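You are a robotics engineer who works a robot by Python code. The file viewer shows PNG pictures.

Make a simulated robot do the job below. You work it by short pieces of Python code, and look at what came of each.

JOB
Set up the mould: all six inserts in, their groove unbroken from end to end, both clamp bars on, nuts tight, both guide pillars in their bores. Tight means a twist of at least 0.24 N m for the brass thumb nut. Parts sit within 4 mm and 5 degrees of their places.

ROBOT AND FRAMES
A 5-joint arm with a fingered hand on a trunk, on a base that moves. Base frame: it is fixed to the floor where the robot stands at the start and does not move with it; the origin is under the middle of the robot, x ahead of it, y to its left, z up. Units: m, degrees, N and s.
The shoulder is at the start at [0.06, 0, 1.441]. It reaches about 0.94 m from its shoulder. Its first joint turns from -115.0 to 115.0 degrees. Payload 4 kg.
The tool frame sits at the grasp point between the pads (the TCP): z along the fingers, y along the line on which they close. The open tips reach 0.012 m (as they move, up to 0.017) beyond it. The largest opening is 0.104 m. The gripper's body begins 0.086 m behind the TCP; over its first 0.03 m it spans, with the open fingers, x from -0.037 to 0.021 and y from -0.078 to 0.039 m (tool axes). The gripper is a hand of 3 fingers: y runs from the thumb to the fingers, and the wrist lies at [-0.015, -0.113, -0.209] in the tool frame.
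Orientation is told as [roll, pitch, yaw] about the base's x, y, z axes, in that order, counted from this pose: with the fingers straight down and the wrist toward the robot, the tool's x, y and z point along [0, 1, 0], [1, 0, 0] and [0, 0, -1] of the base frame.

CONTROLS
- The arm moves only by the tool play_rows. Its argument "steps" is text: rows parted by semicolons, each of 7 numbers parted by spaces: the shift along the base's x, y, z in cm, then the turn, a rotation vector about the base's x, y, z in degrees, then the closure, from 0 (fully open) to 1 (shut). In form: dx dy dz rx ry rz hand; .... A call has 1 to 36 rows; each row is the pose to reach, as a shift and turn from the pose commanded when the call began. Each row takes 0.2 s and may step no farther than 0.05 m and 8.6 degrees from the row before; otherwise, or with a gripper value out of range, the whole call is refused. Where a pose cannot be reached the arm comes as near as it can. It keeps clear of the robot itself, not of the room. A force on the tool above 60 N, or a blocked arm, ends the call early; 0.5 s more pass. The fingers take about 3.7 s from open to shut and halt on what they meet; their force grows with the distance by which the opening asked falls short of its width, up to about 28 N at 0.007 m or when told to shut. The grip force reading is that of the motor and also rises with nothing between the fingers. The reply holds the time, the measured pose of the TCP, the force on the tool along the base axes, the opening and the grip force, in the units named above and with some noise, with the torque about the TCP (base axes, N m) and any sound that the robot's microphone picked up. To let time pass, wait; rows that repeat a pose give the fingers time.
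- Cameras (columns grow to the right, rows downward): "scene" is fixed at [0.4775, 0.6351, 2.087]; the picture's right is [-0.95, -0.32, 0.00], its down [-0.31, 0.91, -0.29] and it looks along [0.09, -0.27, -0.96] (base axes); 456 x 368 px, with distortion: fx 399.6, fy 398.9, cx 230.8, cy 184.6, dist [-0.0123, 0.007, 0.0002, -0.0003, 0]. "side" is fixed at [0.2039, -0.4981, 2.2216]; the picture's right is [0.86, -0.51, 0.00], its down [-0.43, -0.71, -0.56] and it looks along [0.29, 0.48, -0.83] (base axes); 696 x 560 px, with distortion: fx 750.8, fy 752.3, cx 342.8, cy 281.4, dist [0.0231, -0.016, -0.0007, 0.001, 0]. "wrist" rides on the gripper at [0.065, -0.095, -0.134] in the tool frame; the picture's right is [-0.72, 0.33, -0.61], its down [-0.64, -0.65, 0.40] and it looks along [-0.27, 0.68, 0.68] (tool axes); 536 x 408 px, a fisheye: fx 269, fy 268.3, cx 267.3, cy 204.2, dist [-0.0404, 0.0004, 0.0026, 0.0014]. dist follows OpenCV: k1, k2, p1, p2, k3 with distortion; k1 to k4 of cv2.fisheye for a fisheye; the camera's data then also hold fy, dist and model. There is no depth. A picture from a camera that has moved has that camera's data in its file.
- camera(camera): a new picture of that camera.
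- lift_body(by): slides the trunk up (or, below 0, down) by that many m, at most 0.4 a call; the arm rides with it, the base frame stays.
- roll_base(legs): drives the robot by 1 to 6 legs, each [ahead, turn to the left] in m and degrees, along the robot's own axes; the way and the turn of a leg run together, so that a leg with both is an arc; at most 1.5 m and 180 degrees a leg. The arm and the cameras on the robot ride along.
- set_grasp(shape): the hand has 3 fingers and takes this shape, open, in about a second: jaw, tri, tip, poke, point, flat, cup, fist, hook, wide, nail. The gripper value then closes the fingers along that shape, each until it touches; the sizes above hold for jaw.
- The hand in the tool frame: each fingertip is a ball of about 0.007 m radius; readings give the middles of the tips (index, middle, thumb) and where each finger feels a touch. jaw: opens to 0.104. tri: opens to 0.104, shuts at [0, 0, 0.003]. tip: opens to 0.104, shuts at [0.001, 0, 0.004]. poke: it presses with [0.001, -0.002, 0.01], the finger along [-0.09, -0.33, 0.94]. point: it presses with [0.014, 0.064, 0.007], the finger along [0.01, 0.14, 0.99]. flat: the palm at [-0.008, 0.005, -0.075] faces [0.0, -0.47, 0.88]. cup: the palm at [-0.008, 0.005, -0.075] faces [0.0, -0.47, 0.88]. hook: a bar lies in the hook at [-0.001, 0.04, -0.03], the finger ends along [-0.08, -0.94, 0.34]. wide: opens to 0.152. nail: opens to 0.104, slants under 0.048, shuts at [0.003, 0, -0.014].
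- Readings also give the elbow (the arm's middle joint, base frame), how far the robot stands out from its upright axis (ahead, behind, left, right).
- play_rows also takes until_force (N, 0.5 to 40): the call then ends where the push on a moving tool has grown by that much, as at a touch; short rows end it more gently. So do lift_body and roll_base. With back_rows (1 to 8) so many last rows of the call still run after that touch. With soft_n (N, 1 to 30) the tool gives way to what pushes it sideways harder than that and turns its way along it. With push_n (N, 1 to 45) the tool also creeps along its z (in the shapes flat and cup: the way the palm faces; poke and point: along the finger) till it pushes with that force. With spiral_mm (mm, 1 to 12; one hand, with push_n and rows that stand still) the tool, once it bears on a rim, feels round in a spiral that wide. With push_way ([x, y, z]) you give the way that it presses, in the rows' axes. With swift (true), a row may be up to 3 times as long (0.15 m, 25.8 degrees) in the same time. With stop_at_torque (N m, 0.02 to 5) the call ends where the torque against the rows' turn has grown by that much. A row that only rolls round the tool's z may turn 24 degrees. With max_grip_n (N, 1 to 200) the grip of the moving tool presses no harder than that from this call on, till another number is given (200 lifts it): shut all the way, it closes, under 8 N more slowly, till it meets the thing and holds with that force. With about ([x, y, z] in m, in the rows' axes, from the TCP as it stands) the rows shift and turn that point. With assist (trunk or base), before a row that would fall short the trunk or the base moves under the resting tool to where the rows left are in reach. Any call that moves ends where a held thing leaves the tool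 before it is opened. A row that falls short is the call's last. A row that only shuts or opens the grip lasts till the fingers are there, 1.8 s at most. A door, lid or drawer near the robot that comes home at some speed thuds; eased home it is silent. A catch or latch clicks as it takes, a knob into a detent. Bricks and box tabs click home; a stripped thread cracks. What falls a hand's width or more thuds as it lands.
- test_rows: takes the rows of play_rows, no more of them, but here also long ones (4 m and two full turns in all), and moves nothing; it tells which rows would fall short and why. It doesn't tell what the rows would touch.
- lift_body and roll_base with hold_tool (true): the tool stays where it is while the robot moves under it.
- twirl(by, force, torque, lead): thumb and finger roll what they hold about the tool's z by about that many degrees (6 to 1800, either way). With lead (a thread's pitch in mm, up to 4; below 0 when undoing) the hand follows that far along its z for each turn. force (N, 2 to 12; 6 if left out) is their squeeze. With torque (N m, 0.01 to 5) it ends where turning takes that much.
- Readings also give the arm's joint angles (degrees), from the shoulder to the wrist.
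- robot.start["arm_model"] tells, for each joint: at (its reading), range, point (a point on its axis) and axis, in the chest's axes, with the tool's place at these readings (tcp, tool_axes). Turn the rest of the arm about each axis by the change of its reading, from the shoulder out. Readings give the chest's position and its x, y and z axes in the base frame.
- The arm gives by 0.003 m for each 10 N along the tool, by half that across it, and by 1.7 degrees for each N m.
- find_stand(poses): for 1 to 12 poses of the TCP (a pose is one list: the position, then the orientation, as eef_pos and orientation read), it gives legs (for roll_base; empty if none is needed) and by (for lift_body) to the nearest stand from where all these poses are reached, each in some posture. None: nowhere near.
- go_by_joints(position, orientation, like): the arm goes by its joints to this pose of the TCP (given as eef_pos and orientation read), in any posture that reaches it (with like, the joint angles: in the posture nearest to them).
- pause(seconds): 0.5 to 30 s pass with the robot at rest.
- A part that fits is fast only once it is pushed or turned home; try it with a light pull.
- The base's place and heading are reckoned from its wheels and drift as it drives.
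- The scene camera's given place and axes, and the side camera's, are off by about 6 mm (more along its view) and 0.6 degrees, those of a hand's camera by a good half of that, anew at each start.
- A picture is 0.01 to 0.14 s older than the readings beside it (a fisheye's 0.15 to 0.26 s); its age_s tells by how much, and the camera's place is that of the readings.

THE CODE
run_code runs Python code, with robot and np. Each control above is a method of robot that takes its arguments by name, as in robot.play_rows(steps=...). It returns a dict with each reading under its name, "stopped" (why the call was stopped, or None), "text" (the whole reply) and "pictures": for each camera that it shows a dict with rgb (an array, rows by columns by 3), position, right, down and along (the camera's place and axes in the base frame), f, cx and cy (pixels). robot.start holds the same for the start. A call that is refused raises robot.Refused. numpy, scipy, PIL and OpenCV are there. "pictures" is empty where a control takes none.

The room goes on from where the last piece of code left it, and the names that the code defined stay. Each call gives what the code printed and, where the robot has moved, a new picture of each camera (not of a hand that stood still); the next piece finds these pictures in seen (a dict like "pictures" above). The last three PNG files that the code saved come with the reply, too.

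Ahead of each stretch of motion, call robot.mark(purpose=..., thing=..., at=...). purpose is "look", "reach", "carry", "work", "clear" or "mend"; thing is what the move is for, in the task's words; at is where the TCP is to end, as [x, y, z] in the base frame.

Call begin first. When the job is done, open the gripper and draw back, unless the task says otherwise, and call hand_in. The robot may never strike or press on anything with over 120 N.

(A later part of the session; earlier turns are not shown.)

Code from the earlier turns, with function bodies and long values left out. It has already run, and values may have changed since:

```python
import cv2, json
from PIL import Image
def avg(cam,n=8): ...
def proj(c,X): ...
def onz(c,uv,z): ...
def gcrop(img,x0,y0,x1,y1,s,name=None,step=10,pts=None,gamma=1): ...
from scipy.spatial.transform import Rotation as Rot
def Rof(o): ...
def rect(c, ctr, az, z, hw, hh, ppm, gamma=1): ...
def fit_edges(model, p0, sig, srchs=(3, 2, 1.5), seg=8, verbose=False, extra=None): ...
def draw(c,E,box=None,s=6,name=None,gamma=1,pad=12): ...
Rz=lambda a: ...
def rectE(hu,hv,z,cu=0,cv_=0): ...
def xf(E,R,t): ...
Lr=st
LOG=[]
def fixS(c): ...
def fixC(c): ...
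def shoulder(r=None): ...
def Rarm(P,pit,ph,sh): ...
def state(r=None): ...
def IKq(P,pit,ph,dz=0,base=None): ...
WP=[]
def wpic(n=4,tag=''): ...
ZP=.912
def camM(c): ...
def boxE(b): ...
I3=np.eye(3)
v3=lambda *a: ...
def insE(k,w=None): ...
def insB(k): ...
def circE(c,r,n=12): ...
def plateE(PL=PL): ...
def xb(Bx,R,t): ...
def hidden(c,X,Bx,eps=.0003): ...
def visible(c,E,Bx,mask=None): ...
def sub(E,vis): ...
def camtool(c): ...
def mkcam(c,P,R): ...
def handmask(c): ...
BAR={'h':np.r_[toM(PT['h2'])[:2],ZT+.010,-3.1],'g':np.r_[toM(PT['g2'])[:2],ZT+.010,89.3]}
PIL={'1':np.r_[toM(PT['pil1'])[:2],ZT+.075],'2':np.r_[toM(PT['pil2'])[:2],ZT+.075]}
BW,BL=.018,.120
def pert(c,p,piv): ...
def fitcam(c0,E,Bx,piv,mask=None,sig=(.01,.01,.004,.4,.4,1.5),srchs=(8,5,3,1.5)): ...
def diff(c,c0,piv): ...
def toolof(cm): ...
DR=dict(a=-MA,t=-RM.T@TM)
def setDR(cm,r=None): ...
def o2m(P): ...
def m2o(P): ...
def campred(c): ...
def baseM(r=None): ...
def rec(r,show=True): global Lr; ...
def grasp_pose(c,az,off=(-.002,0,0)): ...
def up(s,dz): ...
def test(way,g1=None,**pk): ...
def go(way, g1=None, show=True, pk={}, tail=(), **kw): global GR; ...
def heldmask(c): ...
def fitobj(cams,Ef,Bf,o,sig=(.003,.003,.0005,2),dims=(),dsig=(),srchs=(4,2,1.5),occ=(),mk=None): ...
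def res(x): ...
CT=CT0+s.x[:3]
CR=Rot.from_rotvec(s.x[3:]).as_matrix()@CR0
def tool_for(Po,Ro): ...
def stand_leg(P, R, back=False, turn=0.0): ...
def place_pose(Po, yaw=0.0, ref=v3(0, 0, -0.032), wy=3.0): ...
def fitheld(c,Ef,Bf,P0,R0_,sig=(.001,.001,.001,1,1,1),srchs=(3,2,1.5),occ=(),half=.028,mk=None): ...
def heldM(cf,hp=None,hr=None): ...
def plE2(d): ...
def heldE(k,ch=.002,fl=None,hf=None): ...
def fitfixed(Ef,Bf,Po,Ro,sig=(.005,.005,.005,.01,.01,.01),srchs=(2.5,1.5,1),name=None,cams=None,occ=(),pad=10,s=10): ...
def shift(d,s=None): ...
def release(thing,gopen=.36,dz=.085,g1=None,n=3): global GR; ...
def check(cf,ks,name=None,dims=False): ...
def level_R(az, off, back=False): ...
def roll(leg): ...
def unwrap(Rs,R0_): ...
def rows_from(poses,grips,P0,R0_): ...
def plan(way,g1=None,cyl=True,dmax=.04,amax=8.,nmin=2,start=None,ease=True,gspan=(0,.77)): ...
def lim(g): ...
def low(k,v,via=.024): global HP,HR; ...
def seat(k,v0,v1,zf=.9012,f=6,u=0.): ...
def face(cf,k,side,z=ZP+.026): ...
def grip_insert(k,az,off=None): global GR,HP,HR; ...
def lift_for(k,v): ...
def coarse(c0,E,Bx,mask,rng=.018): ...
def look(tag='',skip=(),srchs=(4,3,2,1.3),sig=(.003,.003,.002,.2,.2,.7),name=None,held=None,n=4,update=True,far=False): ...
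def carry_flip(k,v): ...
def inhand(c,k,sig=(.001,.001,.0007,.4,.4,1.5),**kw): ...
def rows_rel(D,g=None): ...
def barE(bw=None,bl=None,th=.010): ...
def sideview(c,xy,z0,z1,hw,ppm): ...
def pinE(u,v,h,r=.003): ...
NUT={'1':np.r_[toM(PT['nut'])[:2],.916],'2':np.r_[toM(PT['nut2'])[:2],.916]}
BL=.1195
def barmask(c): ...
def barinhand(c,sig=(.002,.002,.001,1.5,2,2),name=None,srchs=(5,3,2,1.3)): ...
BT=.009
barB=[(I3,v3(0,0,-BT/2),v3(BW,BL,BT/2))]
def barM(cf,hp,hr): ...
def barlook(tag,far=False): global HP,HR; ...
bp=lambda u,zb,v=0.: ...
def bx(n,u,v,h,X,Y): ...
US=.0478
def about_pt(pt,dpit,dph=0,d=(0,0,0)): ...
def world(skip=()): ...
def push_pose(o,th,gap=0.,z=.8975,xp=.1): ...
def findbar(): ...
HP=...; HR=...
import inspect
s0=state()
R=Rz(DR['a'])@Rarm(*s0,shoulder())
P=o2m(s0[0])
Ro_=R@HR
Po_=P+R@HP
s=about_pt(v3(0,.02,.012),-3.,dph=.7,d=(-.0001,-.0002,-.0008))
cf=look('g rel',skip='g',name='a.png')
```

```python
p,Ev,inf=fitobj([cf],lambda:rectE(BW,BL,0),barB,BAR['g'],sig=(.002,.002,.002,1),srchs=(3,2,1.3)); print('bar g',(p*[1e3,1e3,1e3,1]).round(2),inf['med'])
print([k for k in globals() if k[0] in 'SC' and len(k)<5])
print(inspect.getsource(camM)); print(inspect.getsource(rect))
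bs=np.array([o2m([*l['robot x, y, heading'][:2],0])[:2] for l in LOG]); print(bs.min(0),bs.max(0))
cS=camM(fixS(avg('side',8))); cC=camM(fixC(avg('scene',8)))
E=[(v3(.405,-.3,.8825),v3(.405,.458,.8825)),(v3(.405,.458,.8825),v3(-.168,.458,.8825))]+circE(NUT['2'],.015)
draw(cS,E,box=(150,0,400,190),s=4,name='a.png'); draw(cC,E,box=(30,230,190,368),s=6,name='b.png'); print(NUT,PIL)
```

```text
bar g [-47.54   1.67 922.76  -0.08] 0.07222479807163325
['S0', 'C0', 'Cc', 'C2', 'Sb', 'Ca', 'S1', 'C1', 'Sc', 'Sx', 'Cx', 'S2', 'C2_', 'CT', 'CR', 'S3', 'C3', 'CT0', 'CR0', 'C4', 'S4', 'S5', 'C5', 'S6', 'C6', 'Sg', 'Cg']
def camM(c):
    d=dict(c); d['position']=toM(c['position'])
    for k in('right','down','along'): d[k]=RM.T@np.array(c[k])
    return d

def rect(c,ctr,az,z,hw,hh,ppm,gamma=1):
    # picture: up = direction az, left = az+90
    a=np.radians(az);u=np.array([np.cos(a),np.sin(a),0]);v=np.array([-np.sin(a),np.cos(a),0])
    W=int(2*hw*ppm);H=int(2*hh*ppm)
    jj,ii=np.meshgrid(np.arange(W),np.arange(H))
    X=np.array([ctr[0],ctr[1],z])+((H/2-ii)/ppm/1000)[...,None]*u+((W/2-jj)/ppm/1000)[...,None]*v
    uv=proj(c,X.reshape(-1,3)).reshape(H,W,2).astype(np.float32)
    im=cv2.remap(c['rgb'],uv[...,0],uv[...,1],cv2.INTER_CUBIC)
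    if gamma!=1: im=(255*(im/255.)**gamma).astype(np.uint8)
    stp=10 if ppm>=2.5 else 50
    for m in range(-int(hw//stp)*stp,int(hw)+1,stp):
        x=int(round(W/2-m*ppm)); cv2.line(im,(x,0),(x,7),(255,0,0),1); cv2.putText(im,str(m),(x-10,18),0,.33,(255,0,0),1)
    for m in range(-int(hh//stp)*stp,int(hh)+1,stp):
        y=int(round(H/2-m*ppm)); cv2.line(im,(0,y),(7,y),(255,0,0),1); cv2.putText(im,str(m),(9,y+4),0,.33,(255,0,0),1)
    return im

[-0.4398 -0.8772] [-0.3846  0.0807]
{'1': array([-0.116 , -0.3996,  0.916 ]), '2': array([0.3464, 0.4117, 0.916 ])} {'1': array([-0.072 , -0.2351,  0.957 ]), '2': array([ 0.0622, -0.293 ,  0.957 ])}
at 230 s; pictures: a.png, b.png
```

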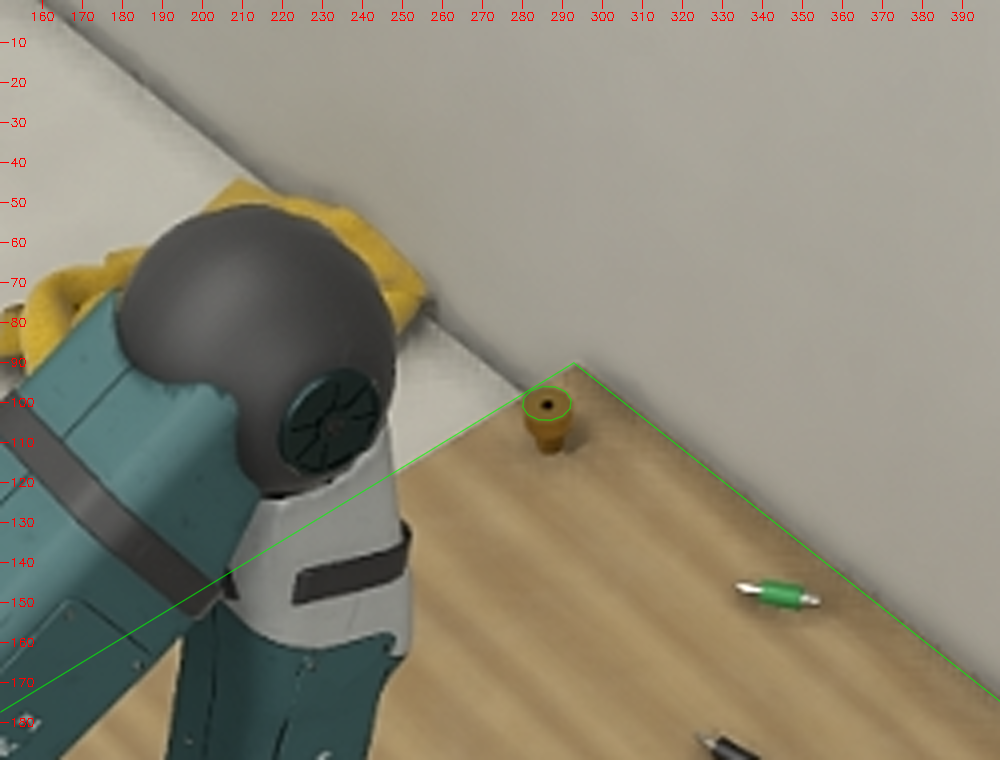

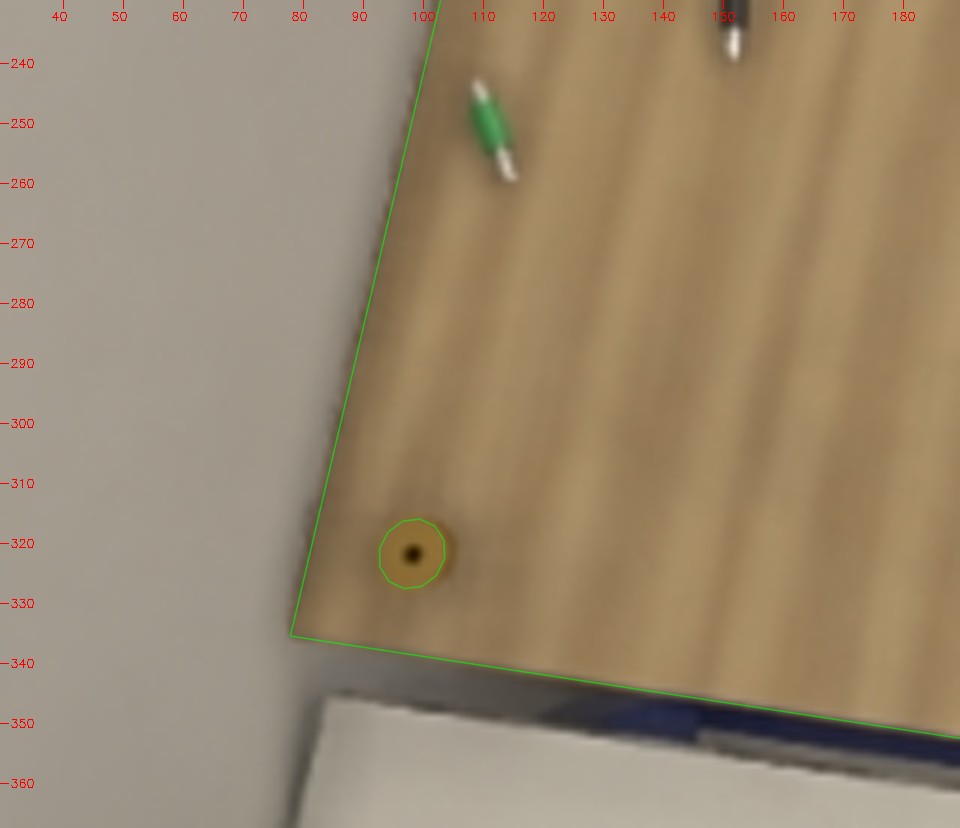

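```python
s0=state(); s1=(shift((.004,0,.025))[0],s0[1]+1,s0[2]+1); s2=(m2o(v3(.085,.085,1.01)),143.,0.)
print(IKq(*s1),IKq(*s2),test([s1,s2]))
robot.mark(purpose='clear',thing='second clamp bar',at=s2[0].tolist())
go([s1,s2],g1=.3,pk=dict(gspan=(.15,.5),ease=False))
robot.mark(purpose='reach',thing='brass thumb nut',at=m2o(NUT['2']).tolist())
r=rec(robot.set_grasp(shape='tip')); GR=0.; print(r['text'])
cf=look('tip',name='a.png')
```

```text
(array([ 90.1433,  48.5878, 146.0487, -53.9129,  -3.1793]), np.float64(6.477860594124589e-12)) (array([ 79.5378,  42.6222, 125.4449, -25.0671,   0.    ]), np.float64(2.730227601856652e-10)) True
t 231.9 M [  84.8   82.7 1010.2] o [0.1, 0.0, 18.9] F [0.0, 0.1, 0.3] T [0.01, 0.01, -0.01] w 0.072 g 0.1 q [79.8, 42.3, 125.7, -24.9, 0.1] stop None
    {"joints allow a turn about the tool's z of": [0.0, 0.0]}
t 232.8 M [  84.8   82.9 1010.1] o [0.1, 0.0, 18.9] F [-0.7, 1.1, -0.5] T [0.0, 0.01, -0.05] w 0.0912 g 0.1 q [79.8, 42.3, 125.7, -25.0, 0.1] stop None
time: 232.8
eef_pos: [0.6125, 0.4222, 1.0085]
orientation: [0.1, 0.0, 18.9]
force: [-0.7, 1.1, -0.5]
ft_torque: [0.0, 0.01, -0.05]
gripper_width: 0.0912
grasp_force: 0.1
shape: tip
fingertips: [[0.0, 0.0582, 0.0014], [-0.0088, -0.0034, -0.0425], [-0.0003, -0.0587, 0.0018]]
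joint angles: [79.8, 42.3, 0.0, 125.7, 0.0, -25.0, 0.1]
elbow: [0.4068, 0.3349, 1.5602]
trunk travel left (down, up): [-0.845, 0.145]
robot x, y, heading: [0.1715, 0.1936, 98.6]
stands out: [0.286, 0.286, 0.326, 0.536]
chest position: [0.1728, 0.1941, 1.3324]
chest axes: [[-0.153, 0.9882, 0.0], [-0.9882, -0.153, 0.0001], [0.0001, 0.0, 1.0]]
look tip [-1.11 -0.27  1.89  0.46  0.08  0.01] med 0.21 n 97 sd [0.2  0.18 0.28 0.13 0.12 0.06]
at 234 s; pictures: scene, wrist, side, a.png
```

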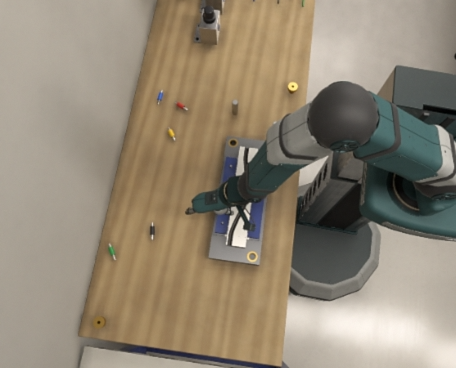

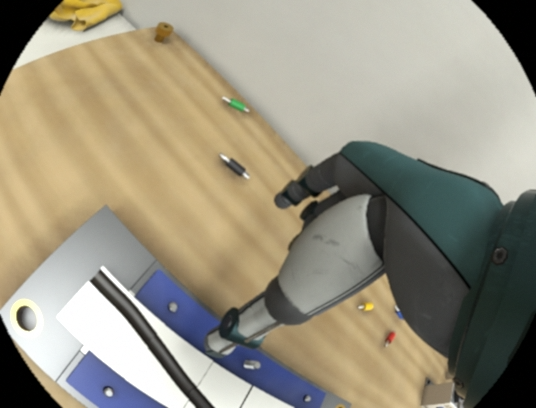

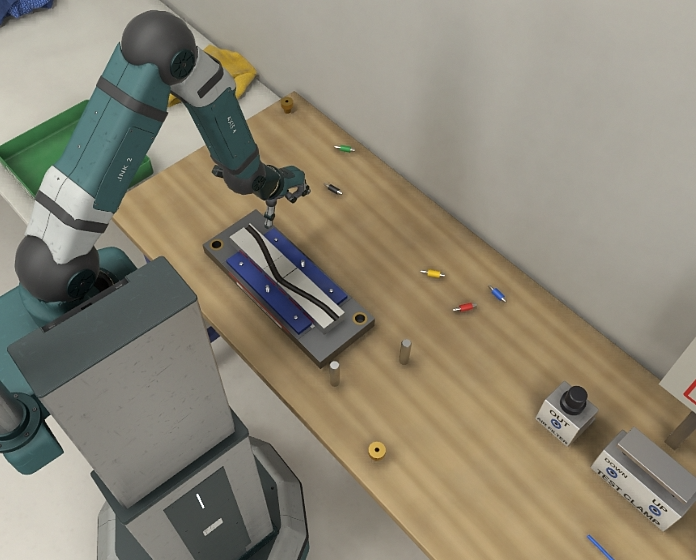

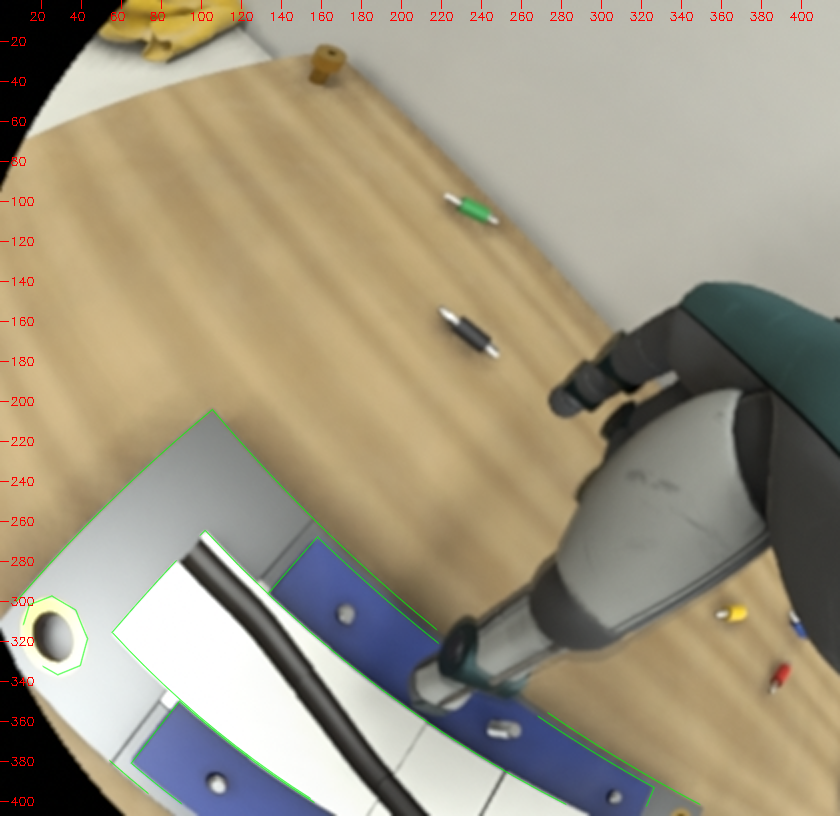

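```python
cS=camM(fixS(avg('side',10))); cC=camM(fixC(avg('scene',10))); cS_bars=cS
b=baseM(); print(b)
def boxE(b,x0,x1,y0,y1,z):
    q=[v3(b[0],b[1],z)+Rz(b[2])@v3(x,y,0) for x,y in((x0,y0),(x1,y0),(x1,y1),(x0,y1))]; return [(q[i],q[(i+1)%4]) for i in range(4)]
for z in(.88,1.0,1.1,1.2,1.4,1.45):
    print(z,[ (Rz(-b[2])@(onz(cS,p,z)-v3(b[0],b[1],0)))[:2].round(3) for p in((252,470),(248,430),(195,298),(163,258))])
E=boxE(b,-.25,.1,-.12,.12,.88)+circE(v3(b[0],b[1],.2),.286,24)
draw(cS,E,box=(0,200,400,560),s=2,name='a.png'); draw(cC,E,box=(250,40,456,330),s=4,name='b.png')
```

```text
[-0.3947 -0.0509 86.7868]
0.88 [array([-0.209, -0.103]), array([-0.14 , -0.142]), array([ 0.176, -0.226]), array([ 0.309, -0.228])]
1.0 [array([-0.252, -0.088]), array([-0.189, -0.123]), array([ 0.099, -0.2  ]), array([ 0.22 , -0.202])]
1.1 [array([-0.287, -0.075]), array([-0.23 , -0.108]), array([ 0.034, -0.178]), array([ 0.145, -0.179])]
1.2 [array([-0.323, -0.062]), array([-0.271, -0.092]), array([-0.03 , -0.156]), array([ 0.071, -0.157])]
1.4 [array([-0.395, -0.036]), array([-0.352, -0.06 ]), array([-0.159, -0.112]), array([-0.077, -0.113])]
1.45 [array([-0.413, -0.03 ]), array([-0.373, -0.053]), array([-0.191, -0.101]), array([-0.114, -0.102])]
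at 243 s; pictures: a.png, b.png
```

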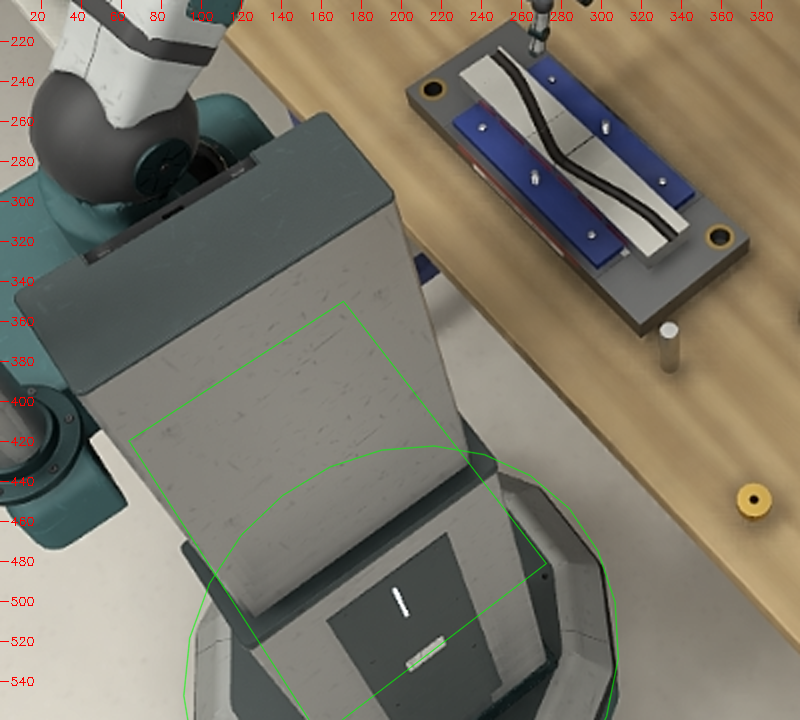

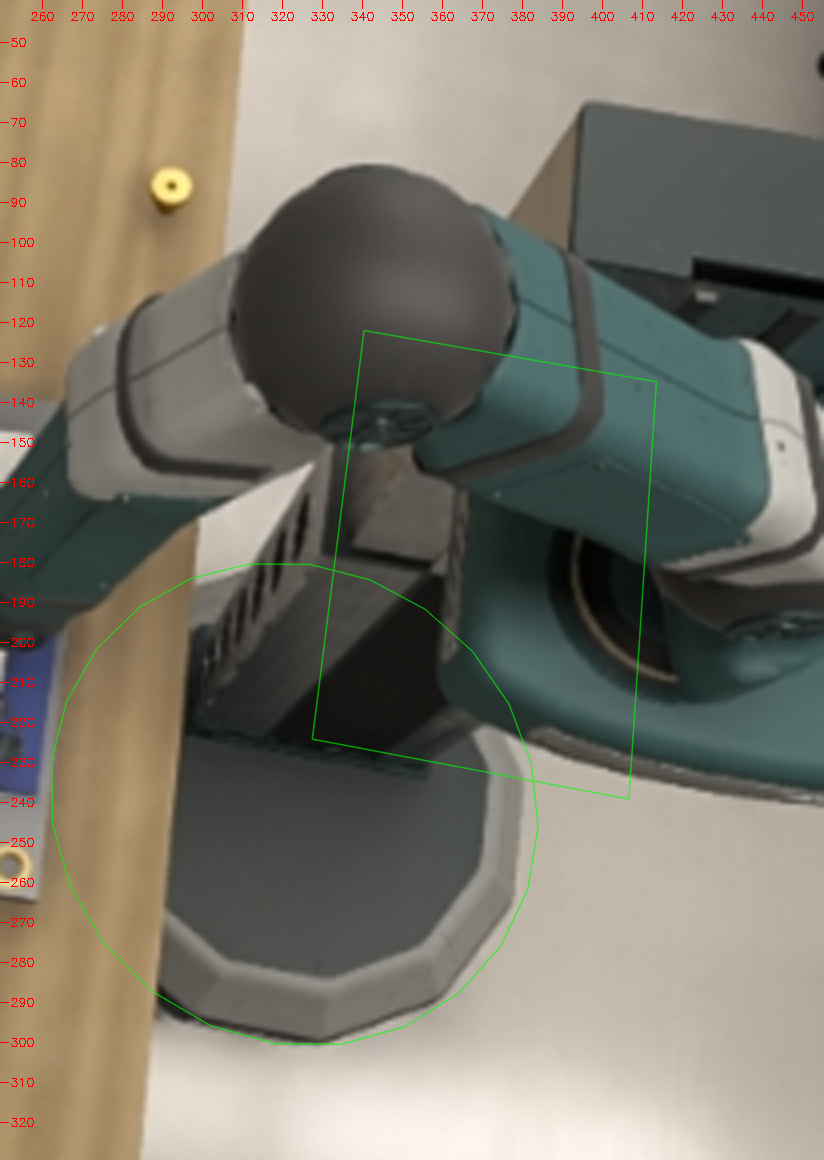

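```python
roll([.16,-10])
sh=o2m([*shoulder(),0])[:2]; d=NUT['2'][:2]-sh; print(np.linalg.norm(d),np.degrees(np.arctan2(d[1],d[0]))); d/=np.linalg.norm(d)
s1=(m2o(np.r_[NUT['2'][:2]-.035*d,.955]),143.,0.); sg=(m2o(np.r_[NUT['2'][:2],.912]),143.,0.)
print(IKq(*s1),IKq(*sg),test([s1,sg]))
go([s1],g1=.56); c=wpic(4,'nut2 hover'); print(Lr['fingertips'])
c0=campred(c); draw(c0,circE(NUT['2'],.015)+[(v3(.405,0,.8825),v3(.405,.458,.8825)),(v3(.405,.458,.8825),v3(.1,.458,.8825))],box=(100,60,420,360),s=3,name='a.png')
```

```text
t 246.4 M [ 121.4  158.7 1012.5] o [0.1, 0.0, 9.4] F [-0.1, -0.6, -1.1] T [0.03, 0.0, 0.03] w 0.0972 g 0.1 q [79.7, 42.3, 125.7, -25.0, 0.2] stop None
base [-0.3727  0.1071 77.4868]
0.7478084142401247 19.211025814777262
(array([59.4859, 72.1736, 65.9922,  4.8342,  0.    ]), np.float64(2.4602145588557128e-11)) (array([59.4298, 85.4314, 45.4326, 12.136 ,  0.    ]), np.float64(5.821193974823839e-10)) True
t 249.8 M [314.7 400.5 955.8] o [0.2, 0.1, 29.8] F [0.2, -1.0, 0.0] T [0.01, -0.03, 0.03] w 0.0444 g 0.1 q [59.2, 72.1, 66.0, 5.0, 0.3] stop None
    {"joints allow a turn about the tool's z of": [0.0, 0.0]}
[[0.0001, 0.0299, 0.0037], [-0.0091, -0.0042, -0.0471], [-0.001, -0.0309, 0.0031]]
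at 250 s; pictures: scene, wrist, side, a.png
```

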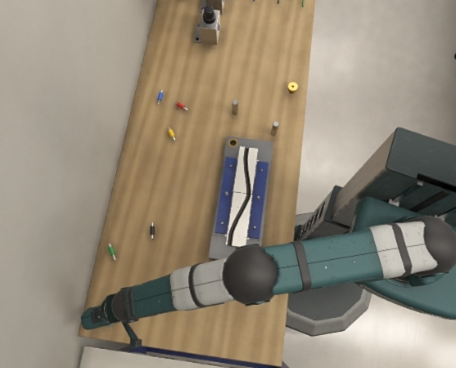

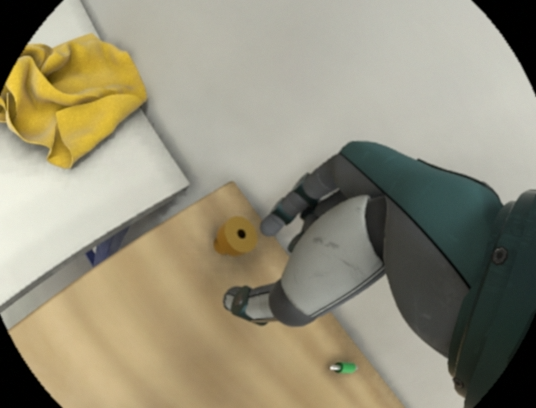

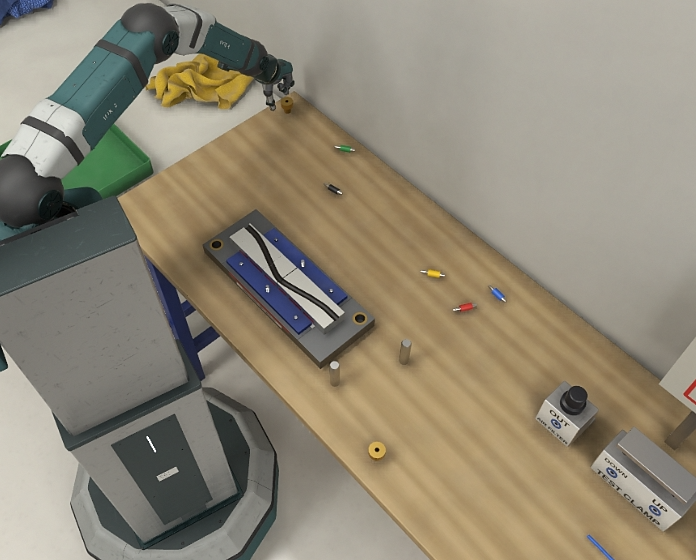

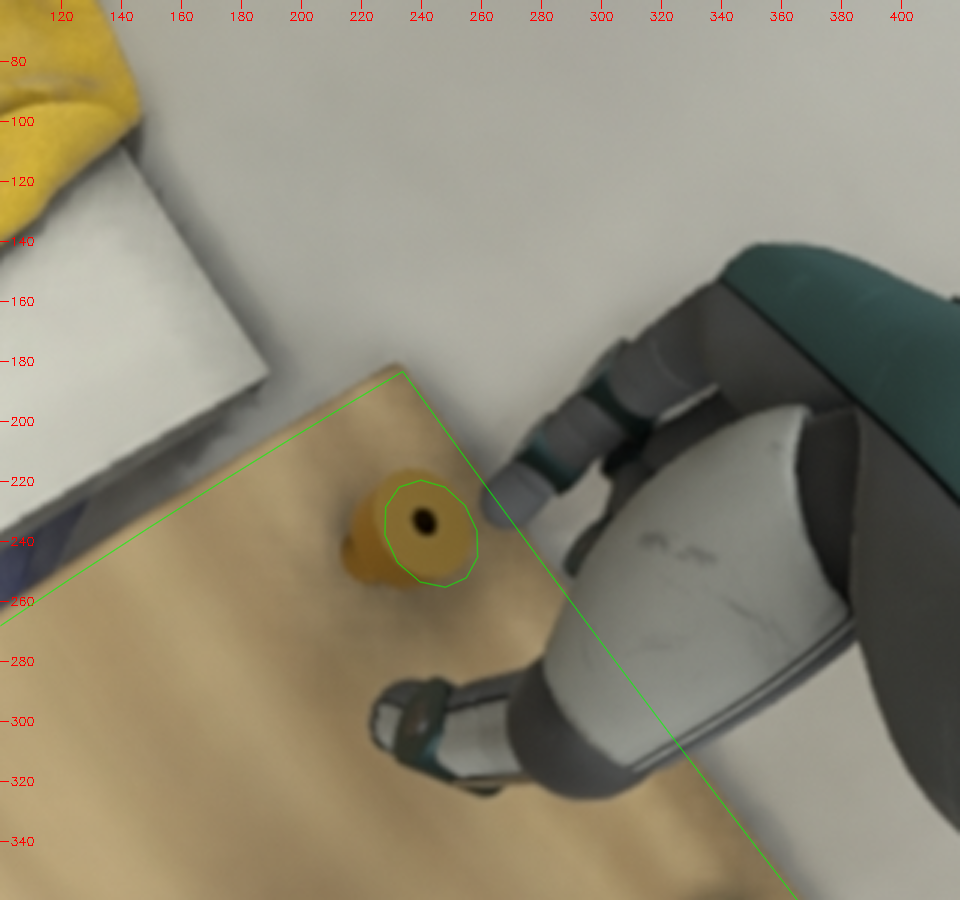

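```python
def toolview(c,x=0.,y0=-70,y1=70,z0=-110,z1=50,ppm=5):
    ct=mkcam(c,CT,CR); jj,ii=np.meshgrid(np.arange((y1-y0)*ppm),np.arange((z1-z0)*ppm)); X=np.dstack([0*jj+x,(y0+jj/ppm)/1000,(z0+ii/ppm)/1000])
    uv=proj(ct,X.reshape(-1,3)).reshape(*jj.shape,2).astype(np.float32); im=cv2.remap(c['rgb'],uv[...,0],uv[...,1],cv2.INTER_CUBIC)
    for m in range(y0,y1,10): X_=(m-y0)*ppm; cv2.line(im,(X_,0),(X_,im.shape[0] if m in(0,40,50) else 8),(255,0,0),1); cv2.putText(im,str(m),(X_+2,18),0,.4,(255,0,0),1)
    for m in range(z0,z1,10): Y_=(m-z0)*ppm; cv2.line(im,(0,Y_),(8,Y_),(255,0,0),1); cv2.putText(im,str(m),(10,Y_+4),0,.4,(255,0,0),1)
    return im
Image.fromarray(toolview(c,.005)).save('a.png')
def darkspot(c,p,r=7):
    x,y=np.round(p).astype(int); g=c['rgb'][y-r:y+r+1,x-r:x+r+1,0].astype(float); w=np.clip(np.median(g)*.8-g,0,None); jj,ii=np.meshgrid(np.arange(-r,r+1),np.arange(-r,r+1))
    return np.array([x+(w*jj).sum()/w.sum(),y+(w*ii).sum()/w.sum()])
px=darkspot(c,(241,233)); print(px)
for z in(.912,.914,.916,.918): print(z,(onz(c0,px,z)*1000).round(1))
print('corner',(onz(c0,(232.5,180.5),.8825)*1000).round(1), DR)
gcrop(c['rgb'],200,200,280,270,12,name='b.png',gamma=.8)
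cS=camM(fixS(avg('side',6))); P=o2m(Lr['eef_pos']); R=Rz(DR['a'])@Rof(Lr['orientation'])
E=sum([circE(P+R@np.array(t),.007,8) for t in Lr['fingertips']],[])+circE(NUT['2'],.015)
draw(cS,E,box=(240,40,320,125),s=10,name='c.png')
```

```text
[241.1299 233.5244]
0.912 [349.7 415.  912. ]
0.914 [348.1 415.2 914. ]
0.916 [346.5 415.4 916. ]
0.918 [344.8 415.5 918. ]
corner [405.9 461.3 882.5] {'a': np.float64(-11.813200847323543), 't': array([-0.6022, -0.2053,  0.0035])}
at 250 s; pictures: a.png, b.png, c.png
```

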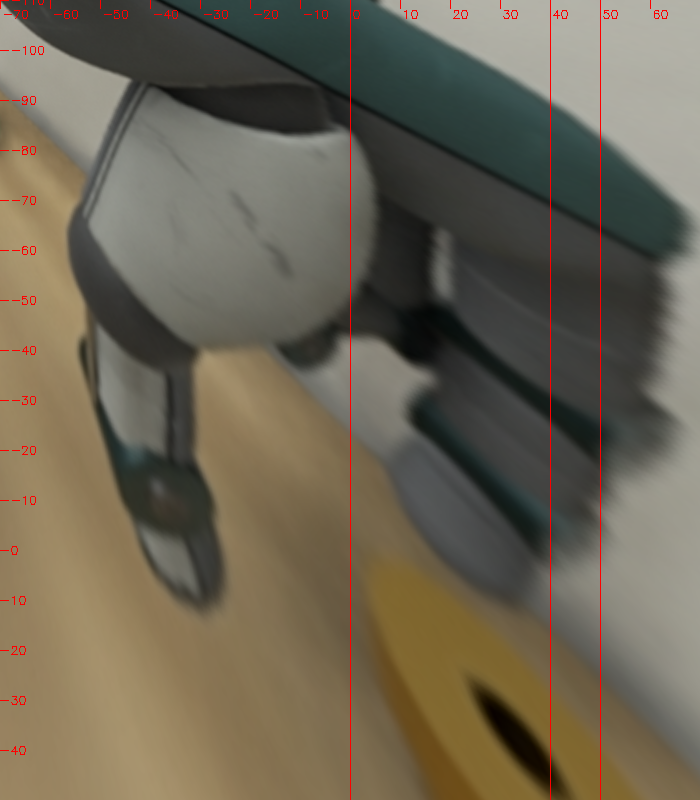

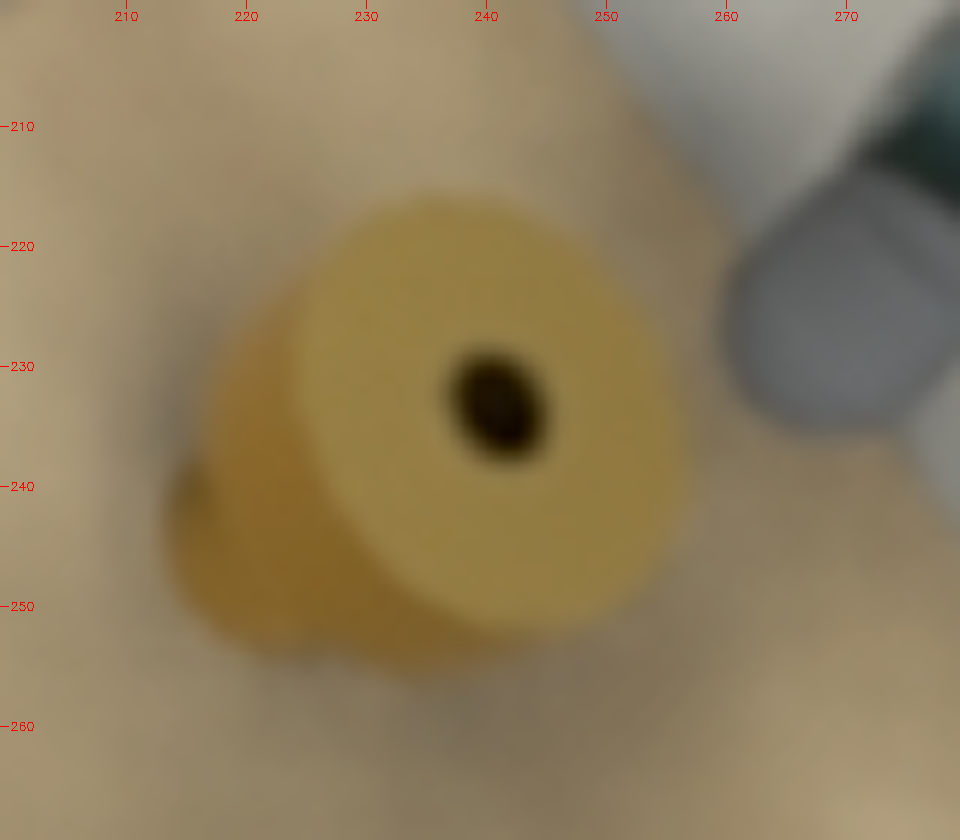

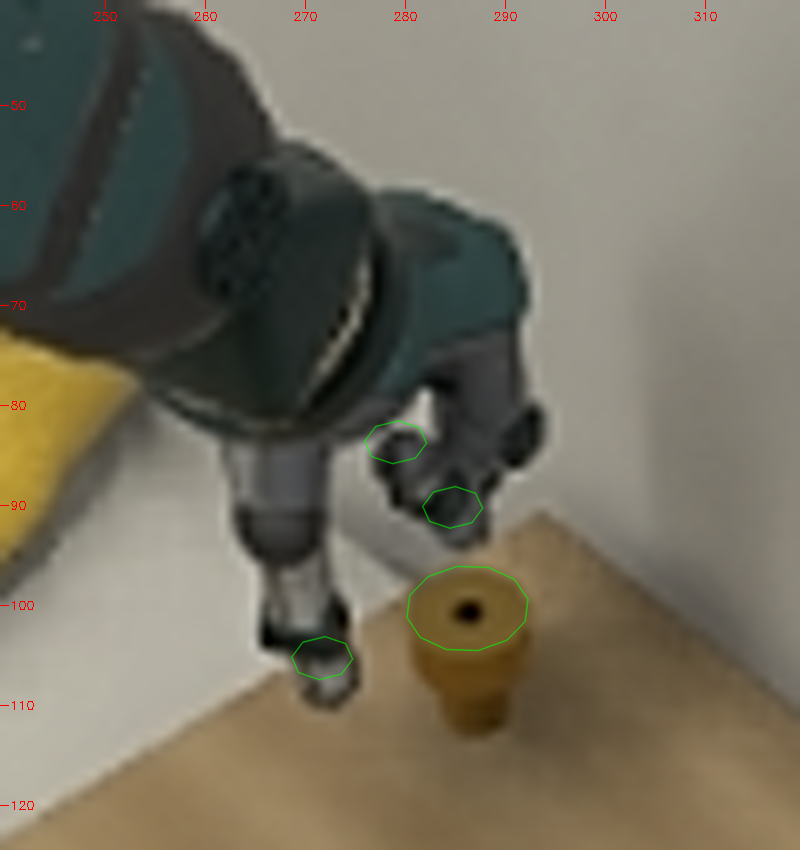

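```python
DR['t']=DR['t']+v3(-.0006,-.0035,0); c0=campred(c)
n2=onz(c0,px,.9155); print(n2)
def circ(c_,r,n=24): t=np.linspace(0,2*np.pi,n+1); q=np.c_[r*np.cos(t),r*np.sin(t),0*t]+c_; return [(q[i],q[i+1]) for i in range(n)]
ce=dict(c0); f=c['rgb'].astype(float); ce['rgb']=np.clip((f-f[205:260,205:260].mean((0,1)))*2.5+128,0,255).astype(np.uint8)
ims=[draw(ce,circ(n2,.015)+circ(n2-[0,0,h],.015)+circ(n2-[0,0,.033],.008),box=(205,208,265,262),s=9) for h in(.012,.014)]
ims.append(draw(ce,[],box=(205,208,265,262),s=9)); Image.fromarray(np.hstack(ims)).save('a.png')
```

```text
[0.3463 0.4118 0.9155]
at 250 s; pictures: a.png
```

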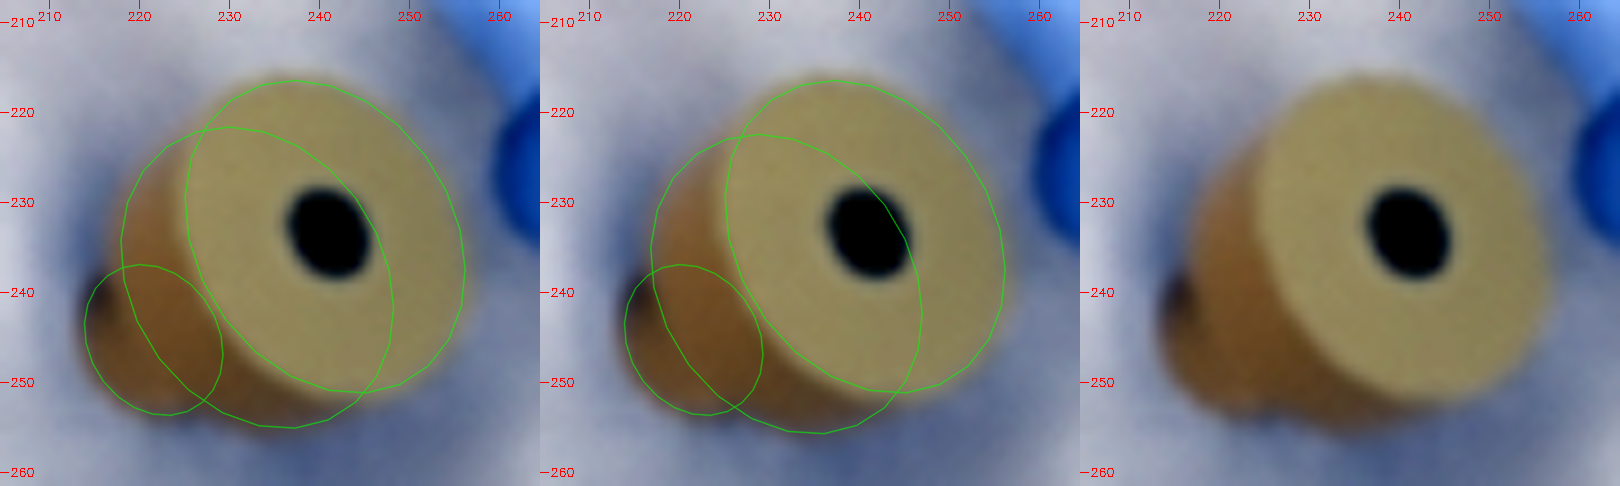

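```python
NR,NH,NT,NC=.016,.012,.032,.0085
sg=(m2o(np.r_[n2[:2]+.0005*d,.9135]),143.,0.); s1=(m2o(np.r_[n2[:2]-.002*d,.936]),143.,0.)
robot.mark(purpose='reach',thing='brass thumb nut',at=sg[0].tolist())
go([s1,sg],pk=dict(dmax=.02)); c=wpic(4,'nut2 at'); ct=mkcam(c,CT,CR); print(Lr['fingertips'])
def nutE(r=NR): return circE(v3(0,0,0),r,12)+circE(v3(0,0,-NH),r,12)+circE(v3(0,0,-NT),NC,8)+circE(v3(0,0,0),.004,8)
c0=campred(c); draw(c0,xf(nutE(),I3,n2),box=(200,200,310,325),s=8,name='a.png')
px=darkspot(c,proj(c0,n2[None])[0]); n2b=onz(c0,px,.9155); P,R=toolof(c0); print(px,n2b*1000,((n2b-P)@R*1000).round(2))
```

```text
t 251.5 M [344.3 413.2 914.1] o [0.2, -0.1, 30.3] F [-0.6, -0.1, -0.2] T [0.0, -0.01, 0.0] w 0.0444 g 0.1 q [58.8, 85.5, 45.0, 12.3, 0.2] stop None
    {"joints allow a turn about the tool's z of": [0.0, 0.0]}
[[0.0, 0.0286, 0.0031], [-0.0091, -0.0042, -0.0471], [-0.001, -0.0309, 0.0031]]
[260.2455 258.621 ] [343.1159 412.1744 915.5   ] [-0.63 -1.42 -1.41]
at 252 s; pictures: scene, wrist, side, a.png
```

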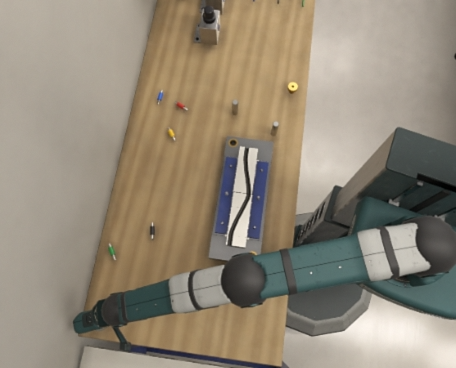

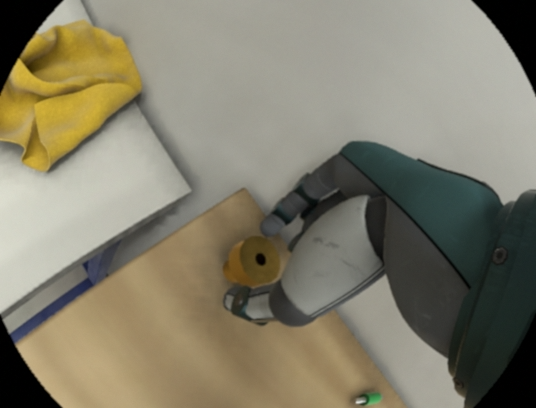

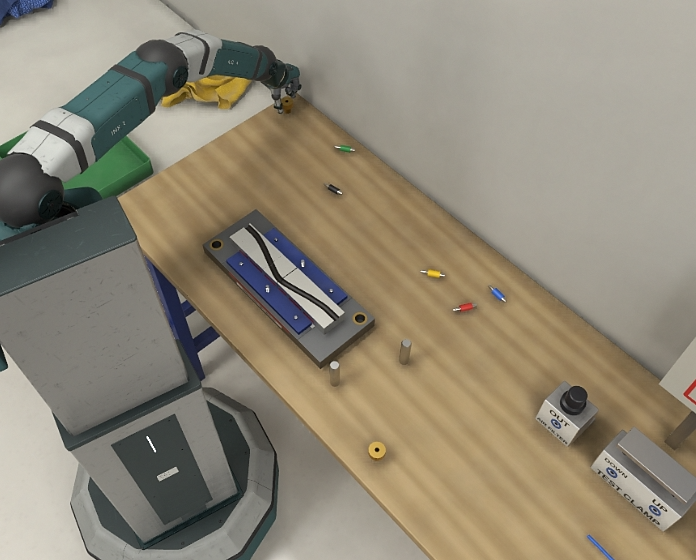

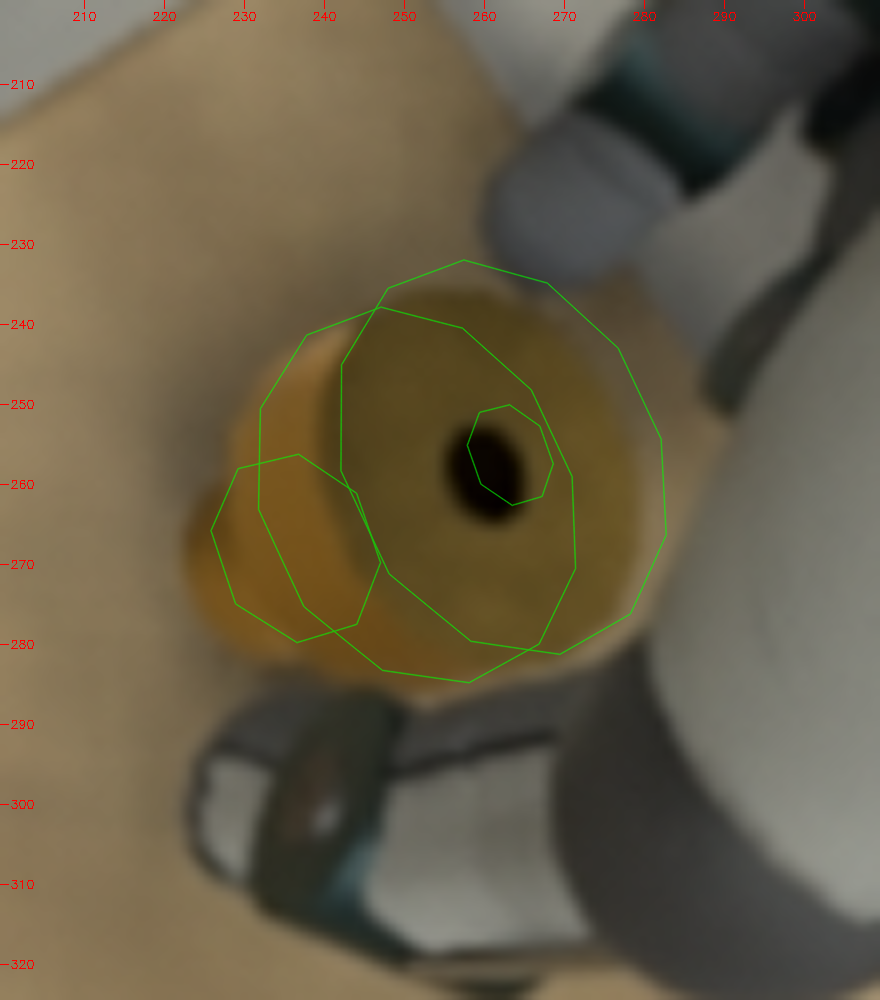

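```python
def circfit(cm,C,r,srchs=(2.5,1.5,1.2),mask=None):
    p,inf=fit_edges(lambda p:[(cm,a,b,mask) for a,b in circE(v3(p[0],p[1],C[2]),p[2],12)],[C[0],C[1],r],[.002,.002,.002],srchs=srchs); return p,inf
ch=campred(WP[-2]); 
for cm,C in((ch,n2),(c0,n2b)):
    p,inf=circfit(cm,C,.0158); print((p*1000).round(2),inf['n'],inf['med'],inf['sd']*1000,np.linalg.norm(C-cm['position']))
E=[(v3(.405,0.2,.8825),v3(.405,.458,.8825)),(v3(.405,.458,.8825),v3(.2,.458,.8825))]
draw(c0,E,box=(150,150,300,260),s=6,name='a.png')
cS=camM(fixS(avg('side',6))); P=o2m(Lr['eef_pos']); R=Rz(DR['a'])@Rof(Lr['orientation'])
def ballE(cm,C,r):
    a=C-cm['position']; a/=np.linalg.norm(a); x=np.cross(a,[0,0,1.]); x/=np.linalg.norm(x); y=np.cross(a,x); return xf(circ(v3(0,0,0),r,12),np.c_[x,y,a],C)
E=sum([ballE(cS,P+R@np.array(t),.007) for t in Lr['fingertips']],[])+xf(nutE(),I3,n2)
draw(cS,E,box=(255,70,320,125),s=14,name='c.png')
```

```text
[346.14 411.87  15.77] 12 0.03706905011337487 [0.1532 0.1377 0.102 ] 0.21878250349257533
[343.17 412.04  15.63] 11 0.09571458008954797 [0.1204 0.0887 0.0722] 0.1678167773299975
at 252 s; pictures: a.png, c.png
```

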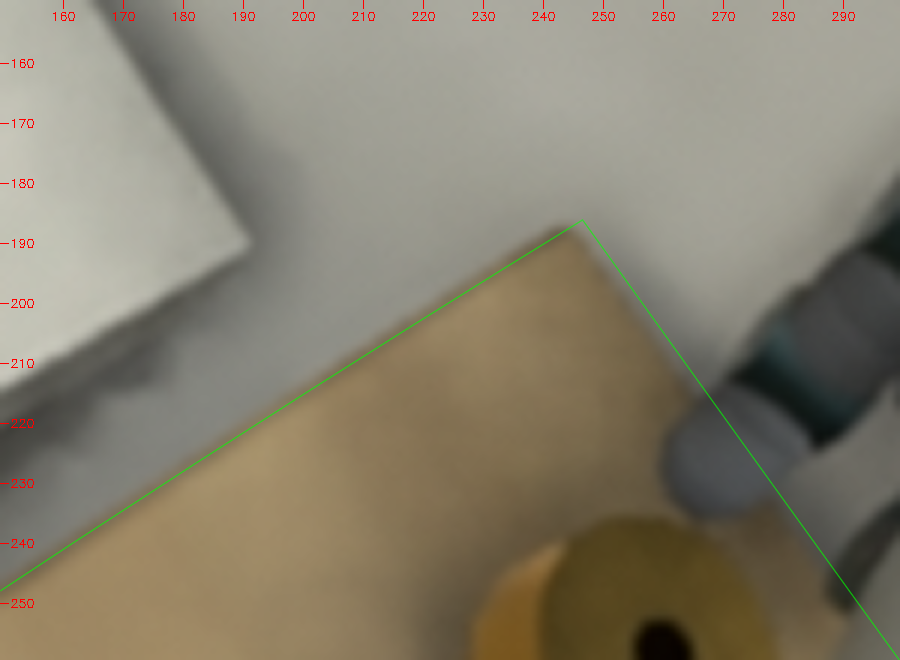

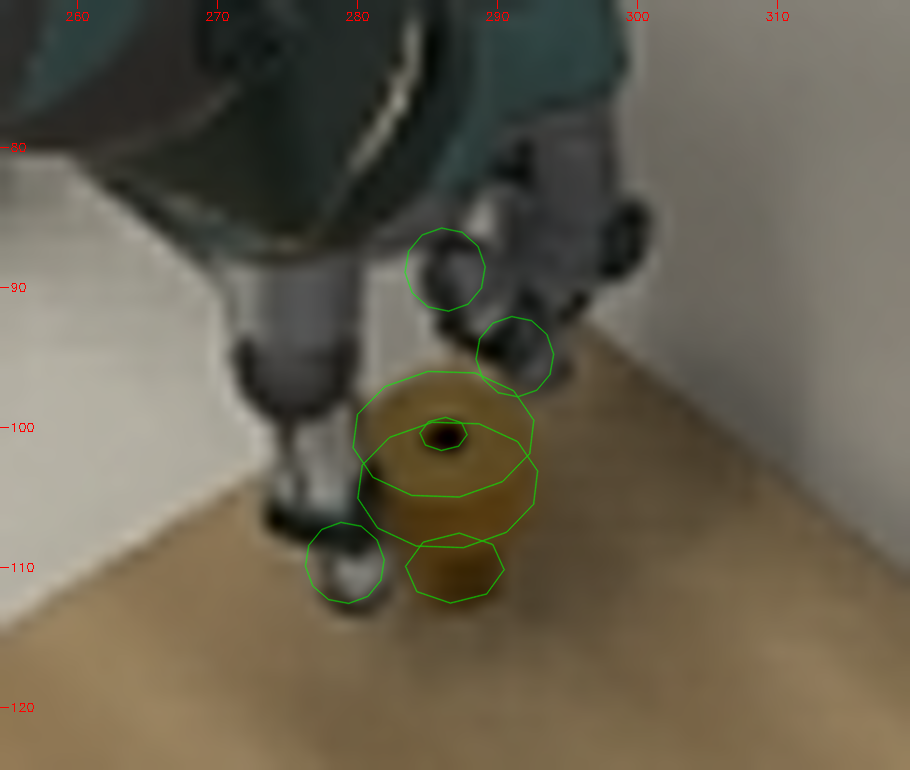

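```python
Ro_=Rof(Lr['orientation']); dd=Ro_@v3(-.0008,-.0003,.0012)*100
r=rec(robot.play_rows(steps='%.3f %.3f %.3f 0 0 0 0.62;%.3f %.3f %.3f 0 0 0 1'%(*dd,*dd),max_grip_n=12)); GR=1.; print(Lr['fingertips'])
c=wpic(4,'nut2 grip'); ct=mkcam(c,CT,CR)
px=darkspot(c,proj(ct,v3(0,0,-.0015)[None])[0]); nt=onz(ct,px,-.0015); print(px,nt*1000)
p,inf=circfit(ct,nt,.0158); print(p*1000,inf['med'])
FL=np.diag([1.,-1,-1]); draw(ct,xf(nutE(),FL,nt),box=(200,200,310,325),s=8,name='a.png')
```

```text
t 253.2 M [345.8 411.3 913. ] o [0.2, -0.1, 30.3] F [0.5, -0.7, -0.5] T [0.0, 0.0, 0.01] w 0.028 g 12.4 q [58.9, 85.5, 45.3, 12.1, 0.1] stop None
    {'touch': [[0.0006, 0.015, 0.0046], None, [0.0, -0.0157, 0.0031]], "joints allow a turn about the tool's z of": [0.0, 0.0]}
[[0.0001, 0.0192, 0.0045], [-0.0088, -0.0043, -0.0523], [-0.0006, -0.021, 0.0031]]
[261.4142 256.7032] [-0.7777  0.2225 -1.5   ]
[-0.8709  0.3581 15.8159] 0.09716163713894573
at 253 s; pictures: scene, wrist, side, a.png
```

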